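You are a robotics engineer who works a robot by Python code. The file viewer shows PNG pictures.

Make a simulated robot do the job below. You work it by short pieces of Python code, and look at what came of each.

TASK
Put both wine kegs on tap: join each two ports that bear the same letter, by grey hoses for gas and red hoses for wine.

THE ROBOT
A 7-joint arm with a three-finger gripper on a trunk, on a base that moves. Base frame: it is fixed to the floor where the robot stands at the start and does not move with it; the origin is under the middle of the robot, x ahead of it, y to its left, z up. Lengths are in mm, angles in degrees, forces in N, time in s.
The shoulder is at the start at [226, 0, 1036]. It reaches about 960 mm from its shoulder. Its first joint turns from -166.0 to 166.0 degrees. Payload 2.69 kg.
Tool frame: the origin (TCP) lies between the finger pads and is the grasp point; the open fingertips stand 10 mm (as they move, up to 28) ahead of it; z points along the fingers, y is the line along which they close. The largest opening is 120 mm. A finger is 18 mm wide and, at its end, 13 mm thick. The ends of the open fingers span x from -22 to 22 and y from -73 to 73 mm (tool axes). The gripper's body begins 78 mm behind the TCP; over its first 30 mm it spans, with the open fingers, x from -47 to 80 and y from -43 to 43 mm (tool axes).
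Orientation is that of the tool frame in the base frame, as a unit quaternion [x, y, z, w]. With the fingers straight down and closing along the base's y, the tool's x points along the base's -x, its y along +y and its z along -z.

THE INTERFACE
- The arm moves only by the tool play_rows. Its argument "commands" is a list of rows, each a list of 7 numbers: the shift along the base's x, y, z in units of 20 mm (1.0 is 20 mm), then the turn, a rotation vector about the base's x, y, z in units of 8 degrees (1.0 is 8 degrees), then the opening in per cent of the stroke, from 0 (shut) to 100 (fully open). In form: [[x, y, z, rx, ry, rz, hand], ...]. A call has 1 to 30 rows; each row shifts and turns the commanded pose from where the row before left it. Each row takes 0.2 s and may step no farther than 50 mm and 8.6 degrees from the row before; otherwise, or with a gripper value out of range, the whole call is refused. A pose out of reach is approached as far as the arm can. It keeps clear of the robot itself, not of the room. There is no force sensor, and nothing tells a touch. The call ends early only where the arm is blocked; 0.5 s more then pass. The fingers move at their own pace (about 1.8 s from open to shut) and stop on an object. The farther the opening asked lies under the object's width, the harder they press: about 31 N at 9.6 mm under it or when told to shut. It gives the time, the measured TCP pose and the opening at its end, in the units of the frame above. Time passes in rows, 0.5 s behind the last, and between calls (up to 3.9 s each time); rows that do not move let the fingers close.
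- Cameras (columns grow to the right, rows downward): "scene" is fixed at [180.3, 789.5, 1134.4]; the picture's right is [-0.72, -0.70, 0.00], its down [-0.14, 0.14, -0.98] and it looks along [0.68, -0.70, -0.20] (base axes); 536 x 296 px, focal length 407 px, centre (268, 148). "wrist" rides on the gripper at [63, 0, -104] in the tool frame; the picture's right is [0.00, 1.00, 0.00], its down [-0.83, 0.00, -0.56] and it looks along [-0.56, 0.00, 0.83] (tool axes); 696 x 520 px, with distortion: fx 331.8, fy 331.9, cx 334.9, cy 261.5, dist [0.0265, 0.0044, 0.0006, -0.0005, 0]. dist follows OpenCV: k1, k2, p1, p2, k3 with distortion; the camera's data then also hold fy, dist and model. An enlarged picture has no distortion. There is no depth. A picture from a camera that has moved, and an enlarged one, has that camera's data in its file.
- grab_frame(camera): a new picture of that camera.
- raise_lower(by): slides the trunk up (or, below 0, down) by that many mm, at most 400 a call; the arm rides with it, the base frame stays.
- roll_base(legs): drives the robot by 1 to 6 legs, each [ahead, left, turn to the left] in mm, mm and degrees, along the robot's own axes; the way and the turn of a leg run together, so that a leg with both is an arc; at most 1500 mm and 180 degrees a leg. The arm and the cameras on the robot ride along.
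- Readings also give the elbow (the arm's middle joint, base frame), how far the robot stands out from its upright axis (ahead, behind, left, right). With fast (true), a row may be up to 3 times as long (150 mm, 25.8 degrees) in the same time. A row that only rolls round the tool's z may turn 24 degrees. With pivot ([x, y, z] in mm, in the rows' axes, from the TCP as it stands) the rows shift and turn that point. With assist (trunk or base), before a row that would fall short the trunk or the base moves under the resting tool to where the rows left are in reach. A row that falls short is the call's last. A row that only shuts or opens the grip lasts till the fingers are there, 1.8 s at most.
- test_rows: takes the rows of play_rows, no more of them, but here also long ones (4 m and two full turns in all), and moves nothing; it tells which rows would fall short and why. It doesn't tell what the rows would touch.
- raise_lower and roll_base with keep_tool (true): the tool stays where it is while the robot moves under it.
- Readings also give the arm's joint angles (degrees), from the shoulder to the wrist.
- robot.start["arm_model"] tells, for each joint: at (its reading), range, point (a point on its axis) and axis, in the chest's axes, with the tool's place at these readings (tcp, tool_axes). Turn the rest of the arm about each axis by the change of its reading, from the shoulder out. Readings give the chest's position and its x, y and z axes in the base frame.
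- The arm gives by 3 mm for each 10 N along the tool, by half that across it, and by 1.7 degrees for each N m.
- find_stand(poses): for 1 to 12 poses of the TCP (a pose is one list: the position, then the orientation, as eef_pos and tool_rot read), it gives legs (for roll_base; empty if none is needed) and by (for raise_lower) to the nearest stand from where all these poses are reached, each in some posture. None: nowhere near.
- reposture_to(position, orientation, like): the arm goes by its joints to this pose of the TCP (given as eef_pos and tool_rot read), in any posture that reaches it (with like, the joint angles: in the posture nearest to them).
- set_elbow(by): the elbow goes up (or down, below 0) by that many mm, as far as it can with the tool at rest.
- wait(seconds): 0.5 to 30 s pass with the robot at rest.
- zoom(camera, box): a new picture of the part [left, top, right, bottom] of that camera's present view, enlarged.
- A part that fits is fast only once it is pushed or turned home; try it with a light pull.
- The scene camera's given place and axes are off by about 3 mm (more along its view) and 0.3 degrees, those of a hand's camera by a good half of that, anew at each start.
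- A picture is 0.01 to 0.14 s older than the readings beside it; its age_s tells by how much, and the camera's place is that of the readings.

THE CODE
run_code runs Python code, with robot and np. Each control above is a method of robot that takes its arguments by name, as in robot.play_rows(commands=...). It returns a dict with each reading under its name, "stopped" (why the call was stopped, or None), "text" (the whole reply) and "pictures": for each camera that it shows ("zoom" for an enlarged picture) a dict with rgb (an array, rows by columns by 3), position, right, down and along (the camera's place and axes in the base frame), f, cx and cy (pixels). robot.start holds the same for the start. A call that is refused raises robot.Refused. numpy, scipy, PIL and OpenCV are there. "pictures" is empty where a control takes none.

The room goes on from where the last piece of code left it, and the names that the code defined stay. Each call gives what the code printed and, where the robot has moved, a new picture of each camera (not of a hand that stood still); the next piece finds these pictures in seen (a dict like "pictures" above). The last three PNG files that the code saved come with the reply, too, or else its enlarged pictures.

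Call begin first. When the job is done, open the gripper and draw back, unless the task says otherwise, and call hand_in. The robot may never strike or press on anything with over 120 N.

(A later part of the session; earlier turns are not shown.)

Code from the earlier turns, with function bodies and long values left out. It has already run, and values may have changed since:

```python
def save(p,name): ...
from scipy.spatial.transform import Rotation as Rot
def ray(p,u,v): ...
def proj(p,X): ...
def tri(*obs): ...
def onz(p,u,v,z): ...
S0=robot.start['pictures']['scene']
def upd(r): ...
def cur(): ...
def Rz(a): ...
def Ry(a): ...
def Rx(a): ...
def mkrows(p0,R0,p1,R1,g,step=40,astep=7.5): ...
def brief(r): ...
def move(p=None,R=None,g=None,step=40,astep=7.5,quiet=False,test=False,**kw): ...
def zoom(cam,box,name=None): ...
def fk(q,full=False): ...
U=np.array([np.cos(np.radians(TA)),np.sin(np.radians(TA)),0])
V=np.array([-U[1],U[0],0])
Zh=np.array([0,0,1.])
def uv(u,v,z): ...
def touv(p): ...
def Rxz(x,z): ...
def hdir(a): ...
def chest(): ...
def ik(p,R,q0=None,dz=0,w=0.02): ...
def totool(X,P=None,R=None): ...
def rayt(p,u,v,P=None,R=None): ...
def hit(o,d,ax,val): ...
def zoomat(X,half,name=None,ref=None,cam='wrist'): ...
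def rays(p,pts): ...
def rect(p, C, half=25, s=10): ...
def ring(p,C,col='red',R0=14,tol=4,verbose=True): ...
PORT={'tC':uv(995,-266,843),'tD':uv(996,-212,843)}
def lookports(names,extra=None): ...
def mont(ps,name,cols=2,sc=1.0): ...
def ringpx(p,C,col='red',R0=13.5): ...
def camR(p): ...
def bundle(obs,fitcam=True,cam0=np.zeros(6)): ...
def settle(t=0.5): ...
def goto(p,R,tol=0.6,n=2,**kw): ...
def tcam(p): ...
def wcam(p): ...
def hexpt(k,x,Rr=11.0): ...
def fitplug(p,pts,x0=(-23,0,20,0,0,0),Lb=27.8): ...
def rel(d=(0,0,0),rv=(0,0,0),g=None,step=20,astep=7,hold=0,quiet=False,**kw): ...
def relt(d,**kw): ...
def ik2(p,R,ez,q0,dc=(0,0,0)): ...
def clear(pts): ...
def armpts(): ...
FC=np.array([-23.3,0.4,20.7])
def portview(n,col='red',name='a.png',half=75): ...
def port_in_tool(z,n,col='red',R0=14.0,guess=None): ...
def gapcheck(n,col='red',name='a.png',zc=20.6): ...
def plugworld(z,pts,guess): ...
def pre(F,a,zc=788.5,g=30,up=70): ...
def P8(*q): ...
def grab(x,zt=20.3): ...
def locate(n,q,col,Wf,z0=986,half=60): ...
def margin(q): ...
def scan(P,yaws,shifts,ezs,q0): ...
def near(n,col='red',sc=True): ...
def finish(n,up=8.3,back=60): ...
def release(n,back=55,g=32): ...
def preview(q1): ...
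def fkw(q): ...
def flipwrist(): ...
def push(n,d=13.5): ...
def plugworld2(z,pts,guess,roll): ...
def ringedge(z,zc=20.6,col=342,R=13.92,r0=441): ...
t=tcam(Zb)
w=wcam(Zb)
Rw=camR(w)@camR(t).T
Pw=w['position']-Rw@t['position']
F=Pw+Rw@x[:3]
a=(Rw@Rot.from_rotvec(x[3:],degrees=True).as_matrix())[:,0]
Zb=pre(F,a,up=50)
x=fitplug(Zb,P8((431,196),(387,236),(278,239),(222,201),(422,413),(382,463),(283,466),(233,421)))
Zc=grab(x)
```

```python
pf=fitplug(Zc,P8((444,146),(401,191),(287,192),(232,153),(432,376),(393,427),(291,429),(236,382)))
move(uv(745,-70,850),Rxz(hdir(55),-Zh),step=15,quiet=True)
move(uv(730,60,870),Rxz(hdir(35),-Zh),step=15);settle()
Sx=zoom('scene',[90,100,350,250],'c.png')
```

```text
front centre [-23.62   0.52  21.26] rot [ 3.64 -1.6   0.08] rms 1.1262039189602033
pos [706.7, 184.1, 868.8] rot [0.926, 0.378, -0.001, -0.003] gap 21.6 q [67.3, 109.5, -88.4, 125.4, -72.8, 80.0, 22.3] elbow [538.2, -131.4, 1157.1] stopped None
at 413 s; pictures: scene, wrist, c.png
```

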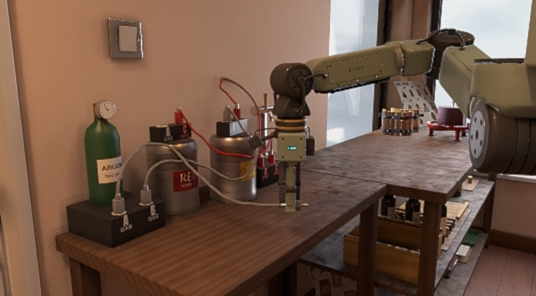

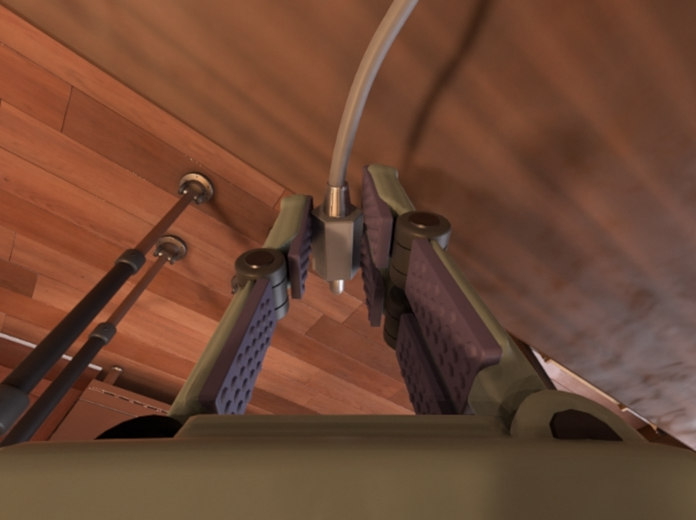

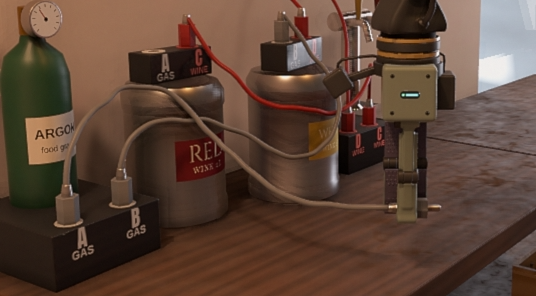

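```python
move(uv(770,100,980),Rxz(hdir(50),-Zh),step=15)
r=upd(robot.roll_base(legs=[[0,320,0]],keep_tool=True));brief(r);print(touv(chest()[0]),touv(cur()[0]))
qn=np.array([85,75,-70,97,-57,24,-42.])
scan(PORT['kA'],[15,22],[(0,0,0)],[900,960],qn)
RI=Rxz(Zh,hdir(22))
move(uv(880,110,1095),RI,test=True)
r=move(uv(880,110,1095),RI,step=15,astep=6);settle()
Sx=zoom('scene',[80,60,330,240],'c.png')
```

```text
pos [742.8, 230.2, 979.9] rot [0.866, 0.5, 0.002, 0.004] gap 21.6 q [57.6, 111.7, -76.2, 111.2, -65.3, 94.3, 7.0] elbow [572.3, -84.2, 1173.9] stopped None
pos [743.3, 235.8, 979.9] rot [0.866, 0.499, 0.002, 0.004] gap 21.6 q [82.6, 104.0, -76.6, 91.9, -75.7, 102.2, -37.6] elbow [402.8, 134.8, 1126.3] stopped None
[ 243.87  406.02 1033.  ] [772.59 105.84 979.9 ]
15 (0, 0, 0) 900 [ 71.  65. -58.  78. -77.  31. -42.] e 0.0 m 59 [483. 100. 900.] 174
15 (0, 0, 0) 960 [ 76.  77. -76.  78. -49.  19. -56.] e 0.0 m 47 [464.  72. 960.] 211
22 (0, 0, 0) 900 [ 66.  65. -51.  70. -68.  42. -55.] e 0.0 m 59 [504. 110. 900.] 167
22 (0, 0, 0) 960 [ 73.  77. -73.  70. -38.  31. -68.] e 0.0 m 47 [480.  79. 960.] 208
every row is in reach
pos [847.2, 259.1, 1097.0] rot [0.679, 0.195, 0.681, -0.193] gap 21.6 q [90.6, 63.1, -54.9, 103.5, -74.8, 44.2, -30.1] elbow [351.9, 136.9, 888.6] stopped None
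at 427 s; pictures: scene, wrist, c.png
```

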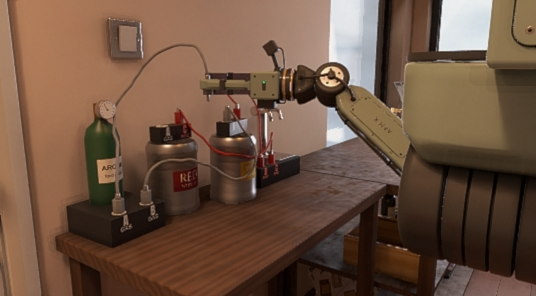

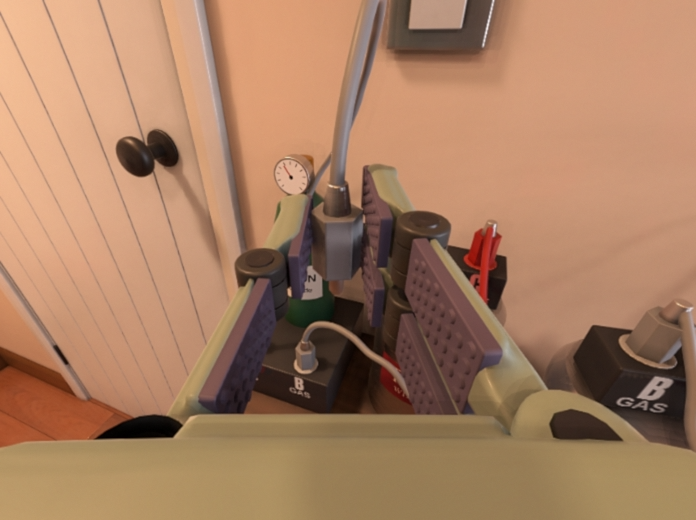

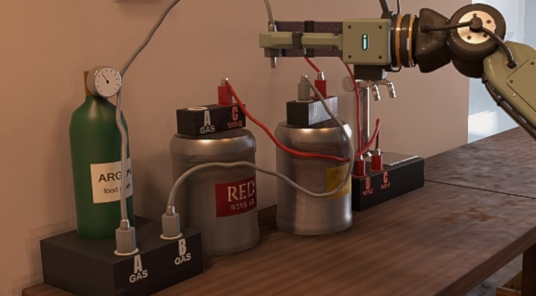

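```python
Wd=robot.grab_frame(camera='wrist')['pictures']['wrist'];Sd=robot.grab_frame(camera='scene')['pictures']['scene']
for nm,a_,b_ in [('switch bl',(389,48),(111,60)),('switch br',(485,48),(143,58))]:
    X,e=tri((Wd,*a_),(Sd,*b_));print(nm,touv(X),e)
PORT['kA'][2]=992.5
RI=Rxz(Zh,hdir(18))
tgt=PORT['kA']+[0,0,45]-RI.apply(FC)
move(tgt+uv(-110,5,0),RI,step=12);settle()
Sx=zoom('scene',[70,10,300,230],'c.png')
```

```text
switch bl [1149.05  165.   1149.56] [1.3, 1.3]
switch br [1141.37   80.5  1152.79] [1.2, 1.2]
pos [908.2, 253.8, 1059.9] rot [0.686, 0.17, 0.687, -0.17] gap 21.6 q [84.7, 62.6, -57.3, 96.3, -79.7, 38.3, -32.1] elbow [384.9, 146.4, 885.5] stopped None
at 429 s; pictures: scene, wrist, c.png
```

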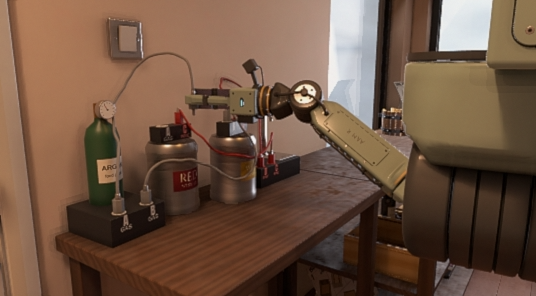

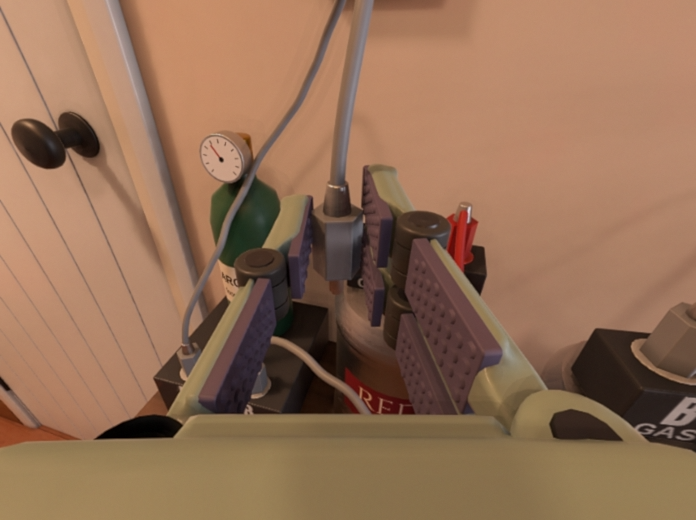

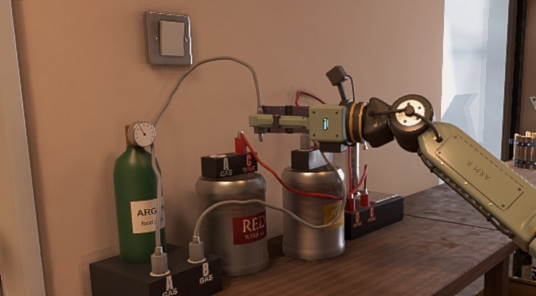

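```python
move(tgt+uv(-50,2,-14),RI,step=8);settle()
Wd=robot.grab_frame(camera='wrist')['pictures']['wrist'];Sd=robot.grab_frame(camera='scene')['pictures']['scene']
Sx=zoom('scene',[70,10,250,160],'c.png')
```

```text
pos [965.1, 260.4, 1046.6] rot [0.686, 0.17, 0.687, -0.17] gap 21.6 q [76.2, 63.9, -55.8, 85.7, -77.8, 36.8, -38.5] elbow [429.8, 164.5, 895.0] stopped None
at 431 s; pictures: scene, wrist, c.png
```

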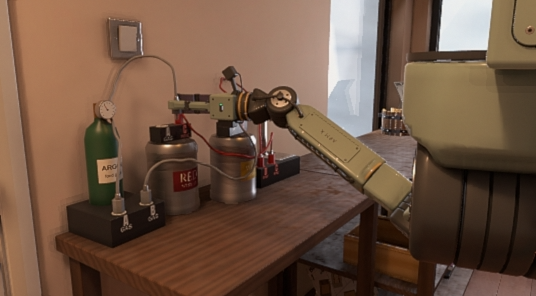

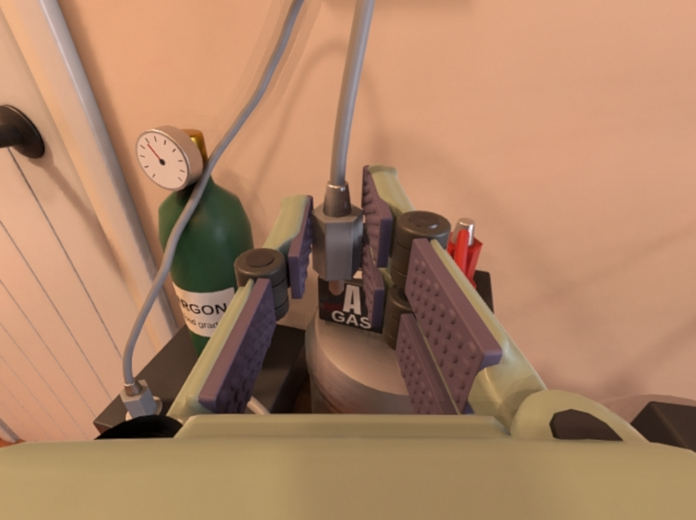

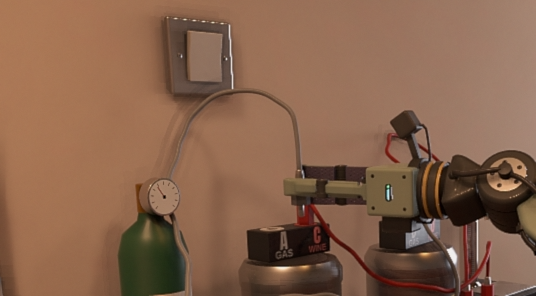

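```python
move(tgt+uv(0,0,-16),RI,step=8);settle()
Sx=zoom('scene',[70,10,250,160],'c.png')
Ze=zoom('wrist',[255,175,425,302],'b.png')
Zd=portview('kA')
C,px=port_in_tool(Zd,'kA','white',R0=13.92)
```

```text
pos [1014.8, 266.7, 1044.3] rot [0.686, 0.17, 0.687, -0.17] gap 21.6 q [68.0, 66.6, -53.2, 74.7, -75.0, 36.4, -44.4] elbow [472.1, 185.4, 910.9] stopped None
ring [1065.64   96.59  992.5 ] R 13.76 n 90 res 0.049
tool (by height) [-52.22  -0.08  20.04] (by size) [-53.55  -0.07  21.46] px [358.14 263.68]
at 434 s; pictures: scene, wrist, c.png, b.png, a.png
```

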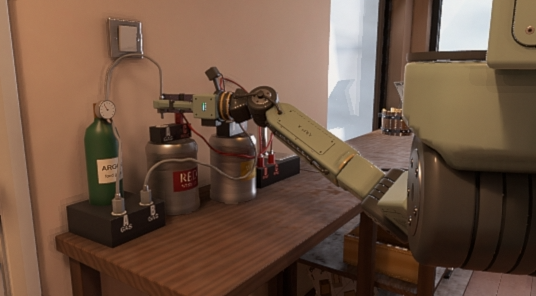

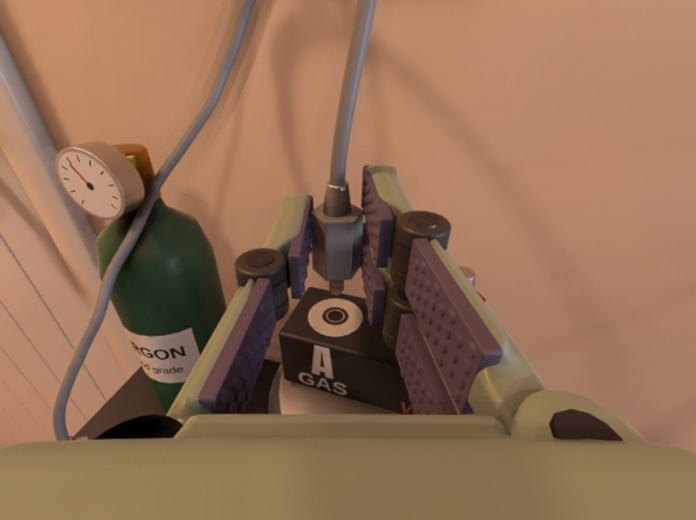

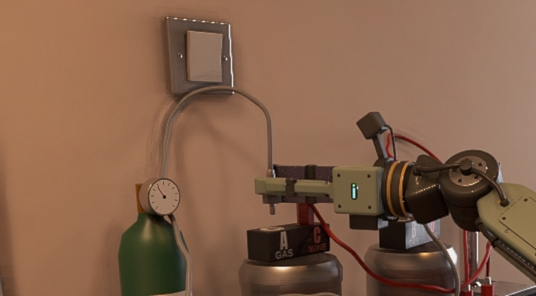

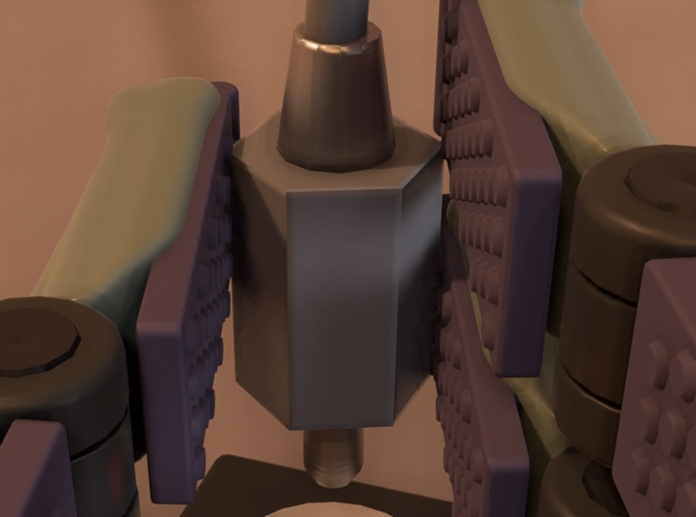

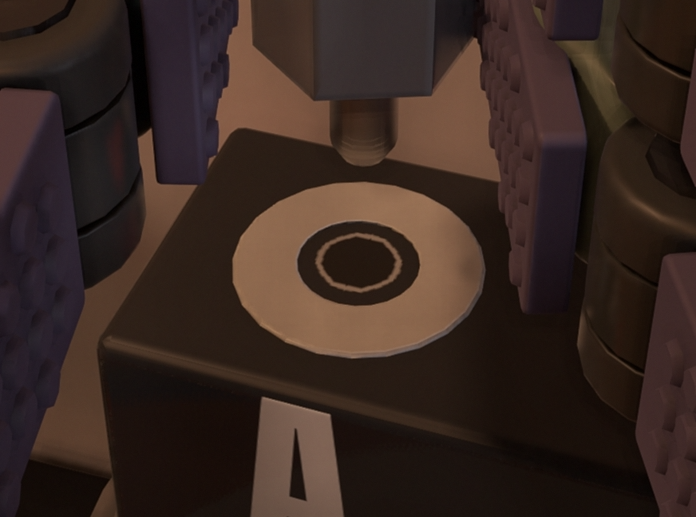

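```python
relt([-10.5,-0.35,0.4],step=4,hold=1)
X=near('kA','white',sc=True)
```

```text
at [1046.33   91.44 1033.3 ] gap 21.6 stopped None
ring [1065.63   99.23  991.96] R 13.95 n 82 res 0.048
port in tool [-43.13  -0.18  21.63] world [1065.37   99.15  992.18]
at 435 s; pictures: scene, wrist, a.png, b.png
```

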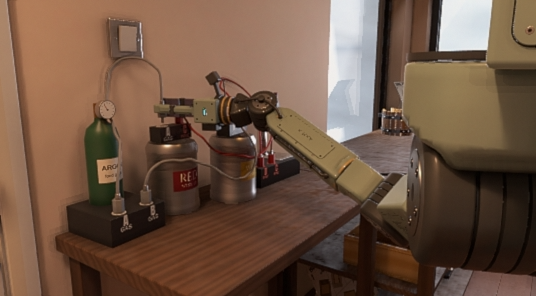

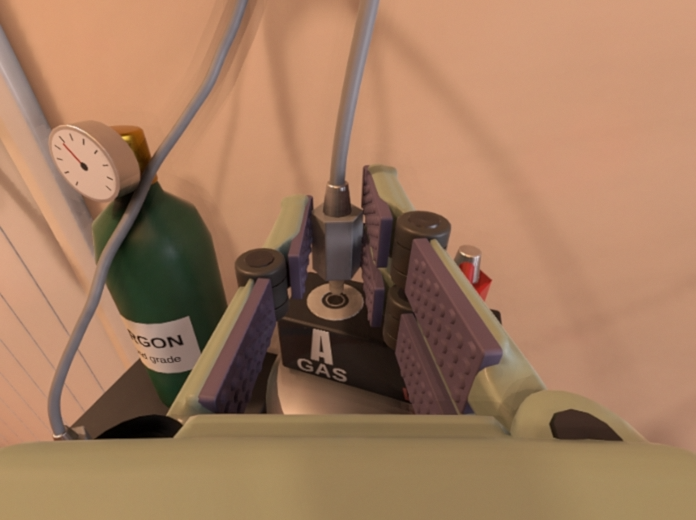

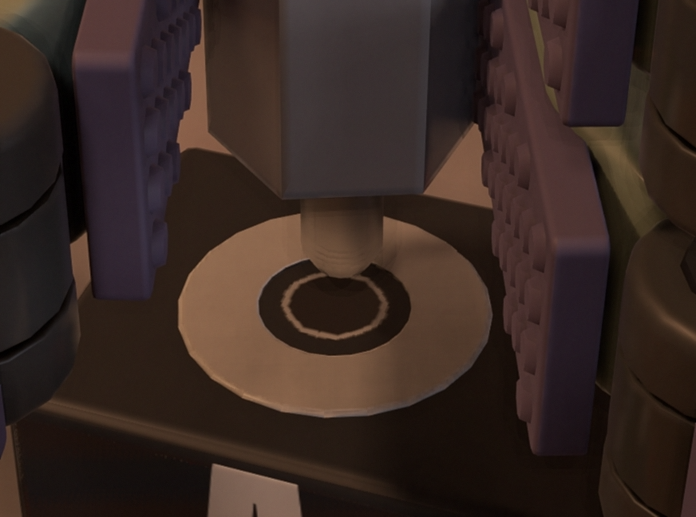

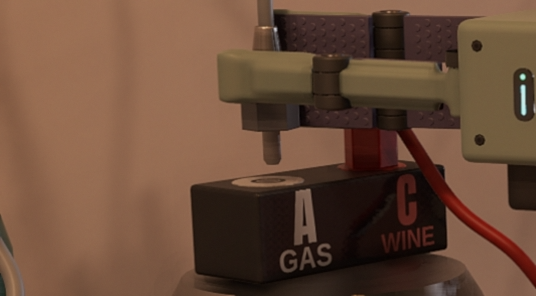

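```python
relt([-2,-0.6,1.1],step=3,hold=2)
X=near('kA','white',sc=True)
```

```text
at [1046.24   92.06 1033.4 ] gap 21.6 stopped None
ring [1068.3    98.8   990.24] R 14.21 n 80 res 0.049
port in tool [-41.16   0.34  19.82] world [1065.83   98.01  992.42]
at 436 s; pictures: scene, wrist, a.png, b.png
```

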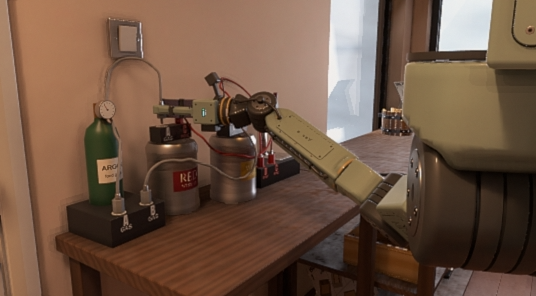

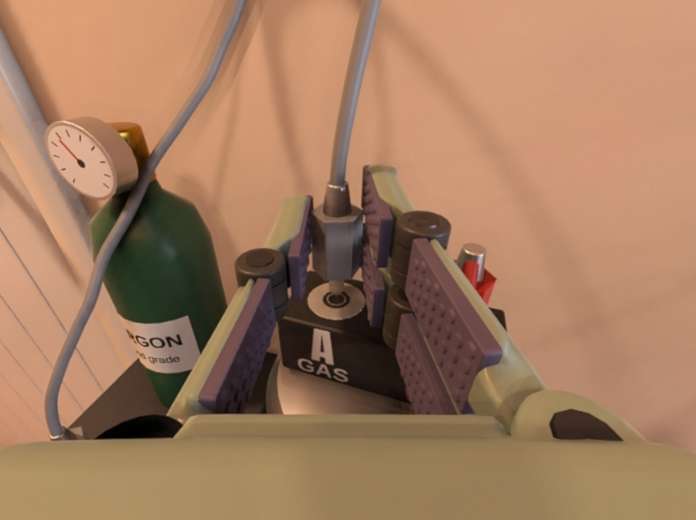

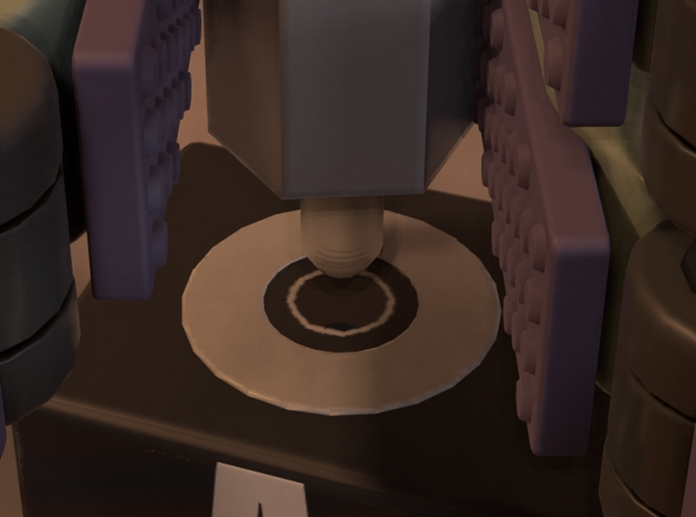

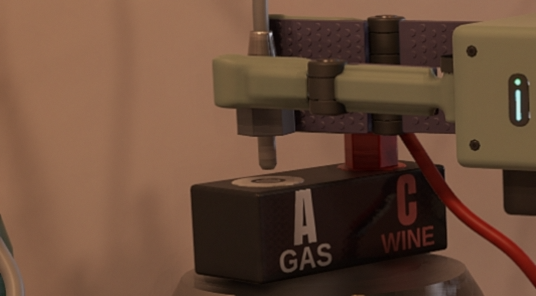

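```python
relt([-9.5,0,-0.4],step=3,hold=1)
Zf=zoom('wrist',[275,225,400,318],'a.png');xx=ringedge(Zf,r0=410,zc=20.7)
```

```text
at [1045.42   90.89 1024.1 ] gap 21.6 stopped None
ring edge row 450 port x -33.85
at 437 s; pictures: scene, wrist, a.png
```

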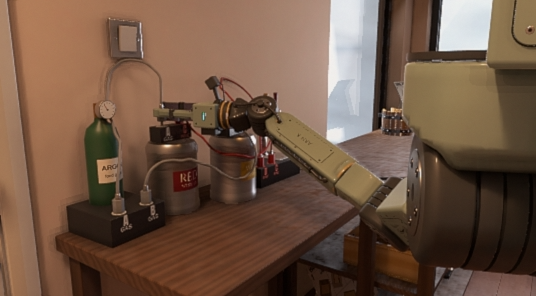

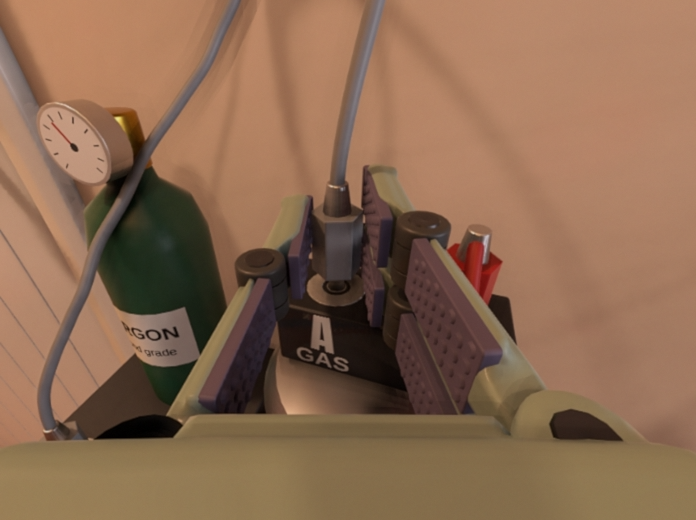

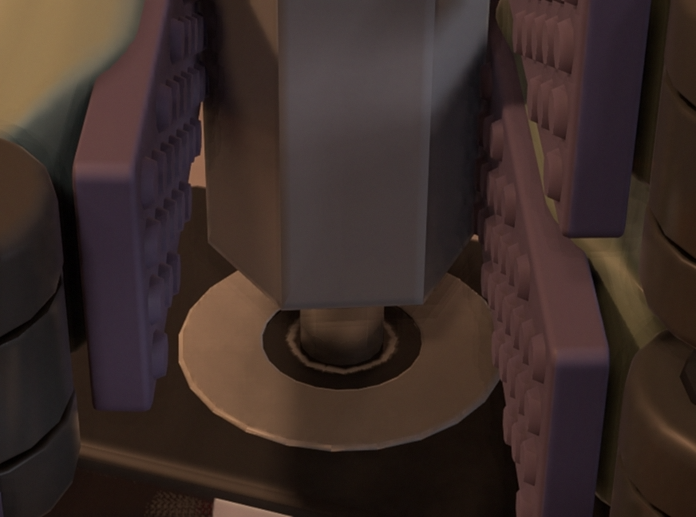

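```python
x1,x2=push('kA',14.2)
if x2>-24.0 and abs(x1-x2)<0.4:
    x=finish('kA')
    if x>x2-0.7: release('kA',g=27)
```

```text
ring edge row 455 port x -23.13
ring edge row 455 port x -23.13
pos [1015.8, 268.4, 1014.3] rot [0.682, 0.17, 0.69, -0.171] gap 21.6 q [67.4, 62.9, -52.6, 74.0, -73.8, 36.4, -49.6] elbow [471.2, 191.7, 889.9] stopped None
at [1047.17   91.6  1014.5 ] gap 21.6 stopped None
ring edge row 458 port x -23.42
pos [1016.3, 268.5, 1014.5] rot [0.688, 0.169, 0.685, -0.172] gap 21.6 q [67.7, 63.6, -53.2, 74.3, -74.4, 36.6, -47.9] elbow [469.2, 192.1, 893.2] stopped None
at [ 993.54   73.67 1015.9 ] gap 32.3 stopped None
at 444 s; pictures: scene, wrist, c.png, b.png, a.png
```

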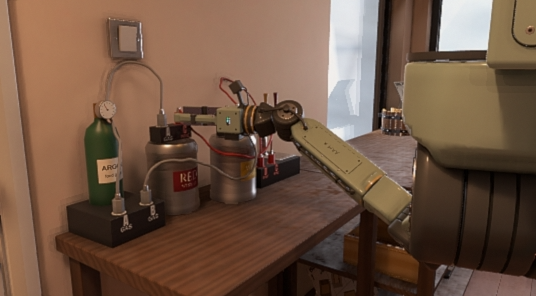

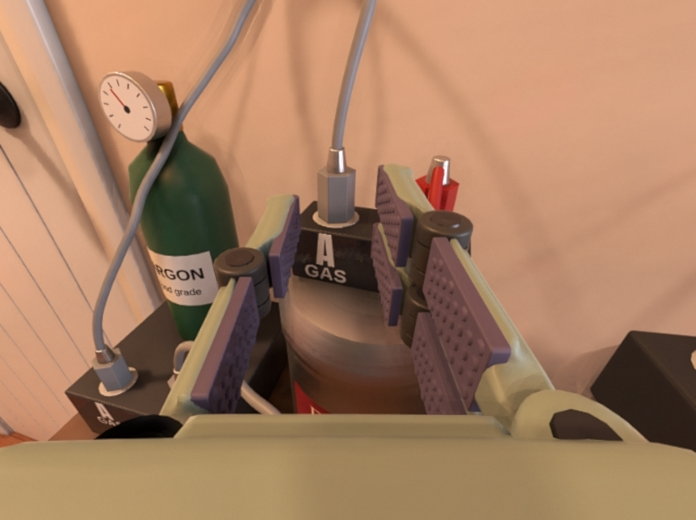

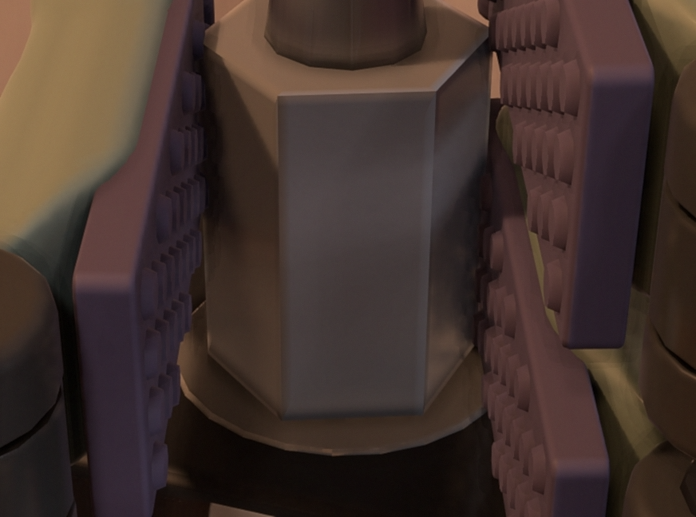

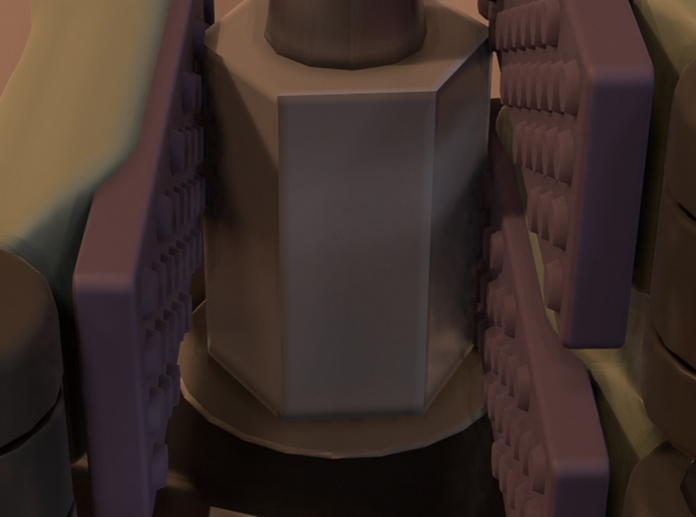

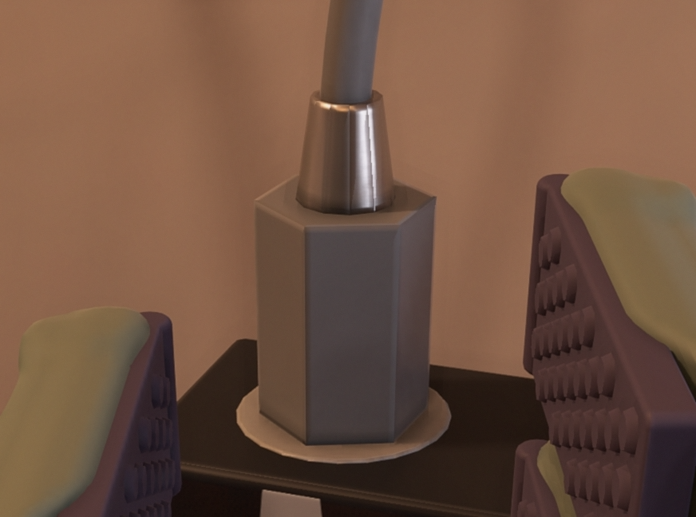

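```python
rel(uv(-50,0,60),step=15)
move(uv(790,10,1110),Rxz(Zh,hdir(15)),g=100,step=25)
r=upd(robot.wait(seconds=5));brief(r)
Wf=robot.grab_frame(camera='wrist')['pictures']['wrist'];Sf=robot.grab_frame(camera='scene')['pictures']['scene']
zs=[zoom('scene',b) for b in ([90,175,178,224],[135,98,223,147],[195,98,283,147],[228,135,316,184])]
mont(zs,'a.png',2,1.0)
mont([np.asarray(S0['rgb'])[0:260,40:330],np.asarray(Sf['rgb'])[0:260,40:330]],'b.png',2,2.0)
```

```text
at [ 942.15   75.23 1077.3 ] gap 32.3 stopped None
pos [778.4, 142.7, 1110.6] rot [0.692, 0.153, 0.689, -0.154] gap 119.6 q [99.9, 62.1, -48.7, 100.5, -70.3, 52.6, -33.7] elbow [294.7, 128.0, 888.1] stopped None
pos [778.7, 142.6, 1110.7] rot [0.692, 0.152, 0.689, -0.153] gap 119.6 q [99.8, 62.1, -48.7, 100.4, -70.3, 52.6, -33.8] elbow [294.7, 128.0, 888.1] stopped None
at 453 s; pictures: scene, wrist, a.png, b.png
```

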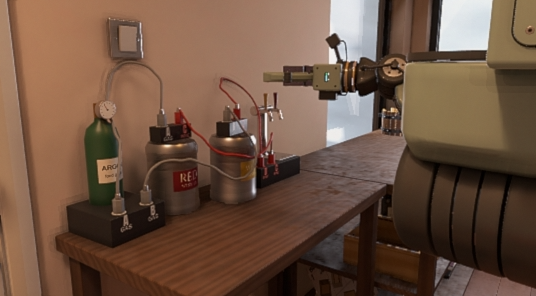

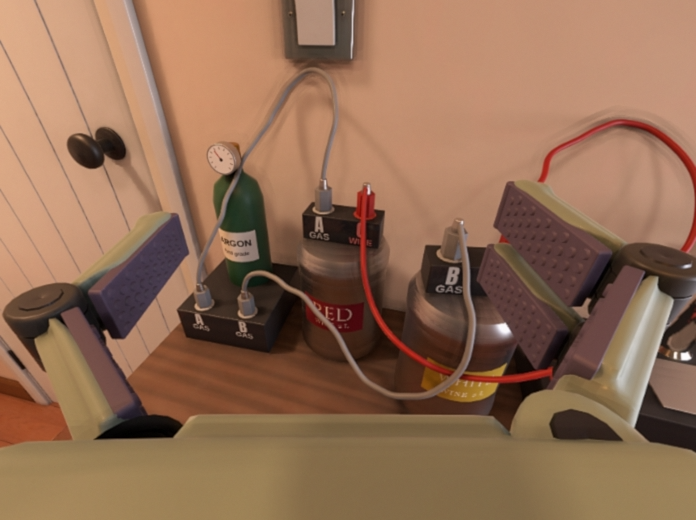

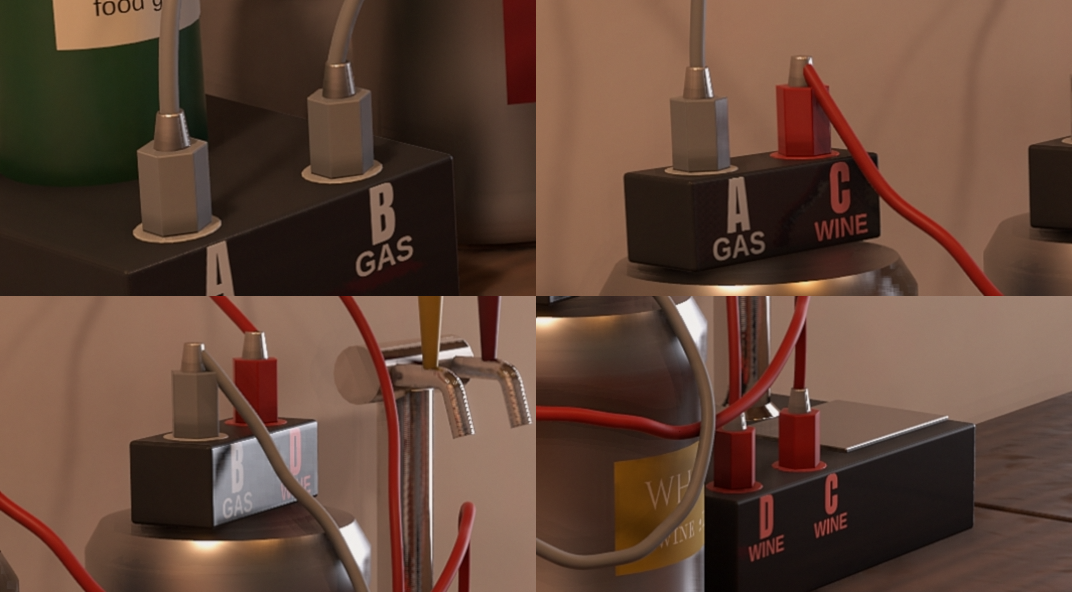

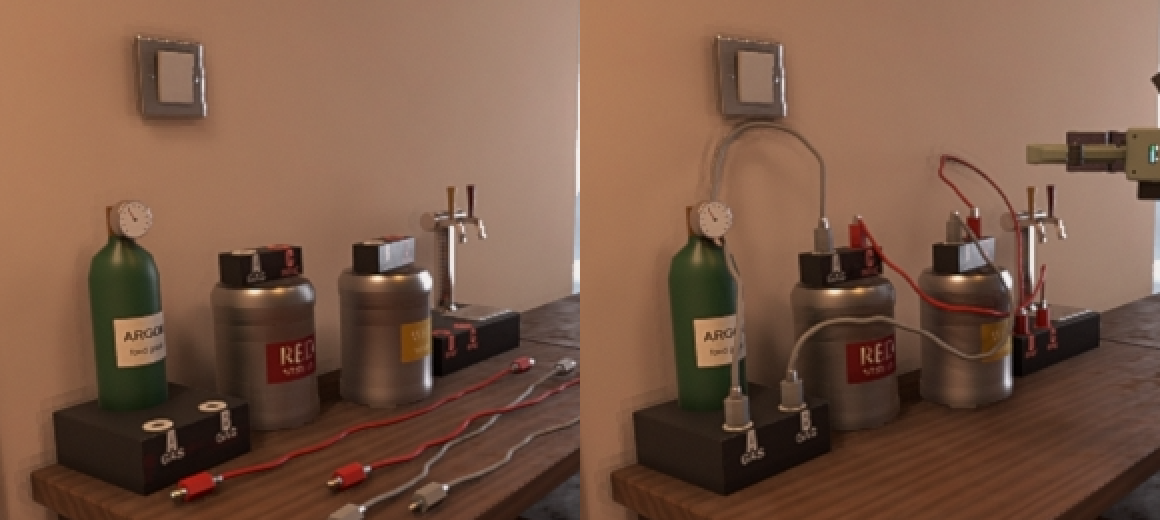

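Request:
hand_in()

```text
Handed in.
```

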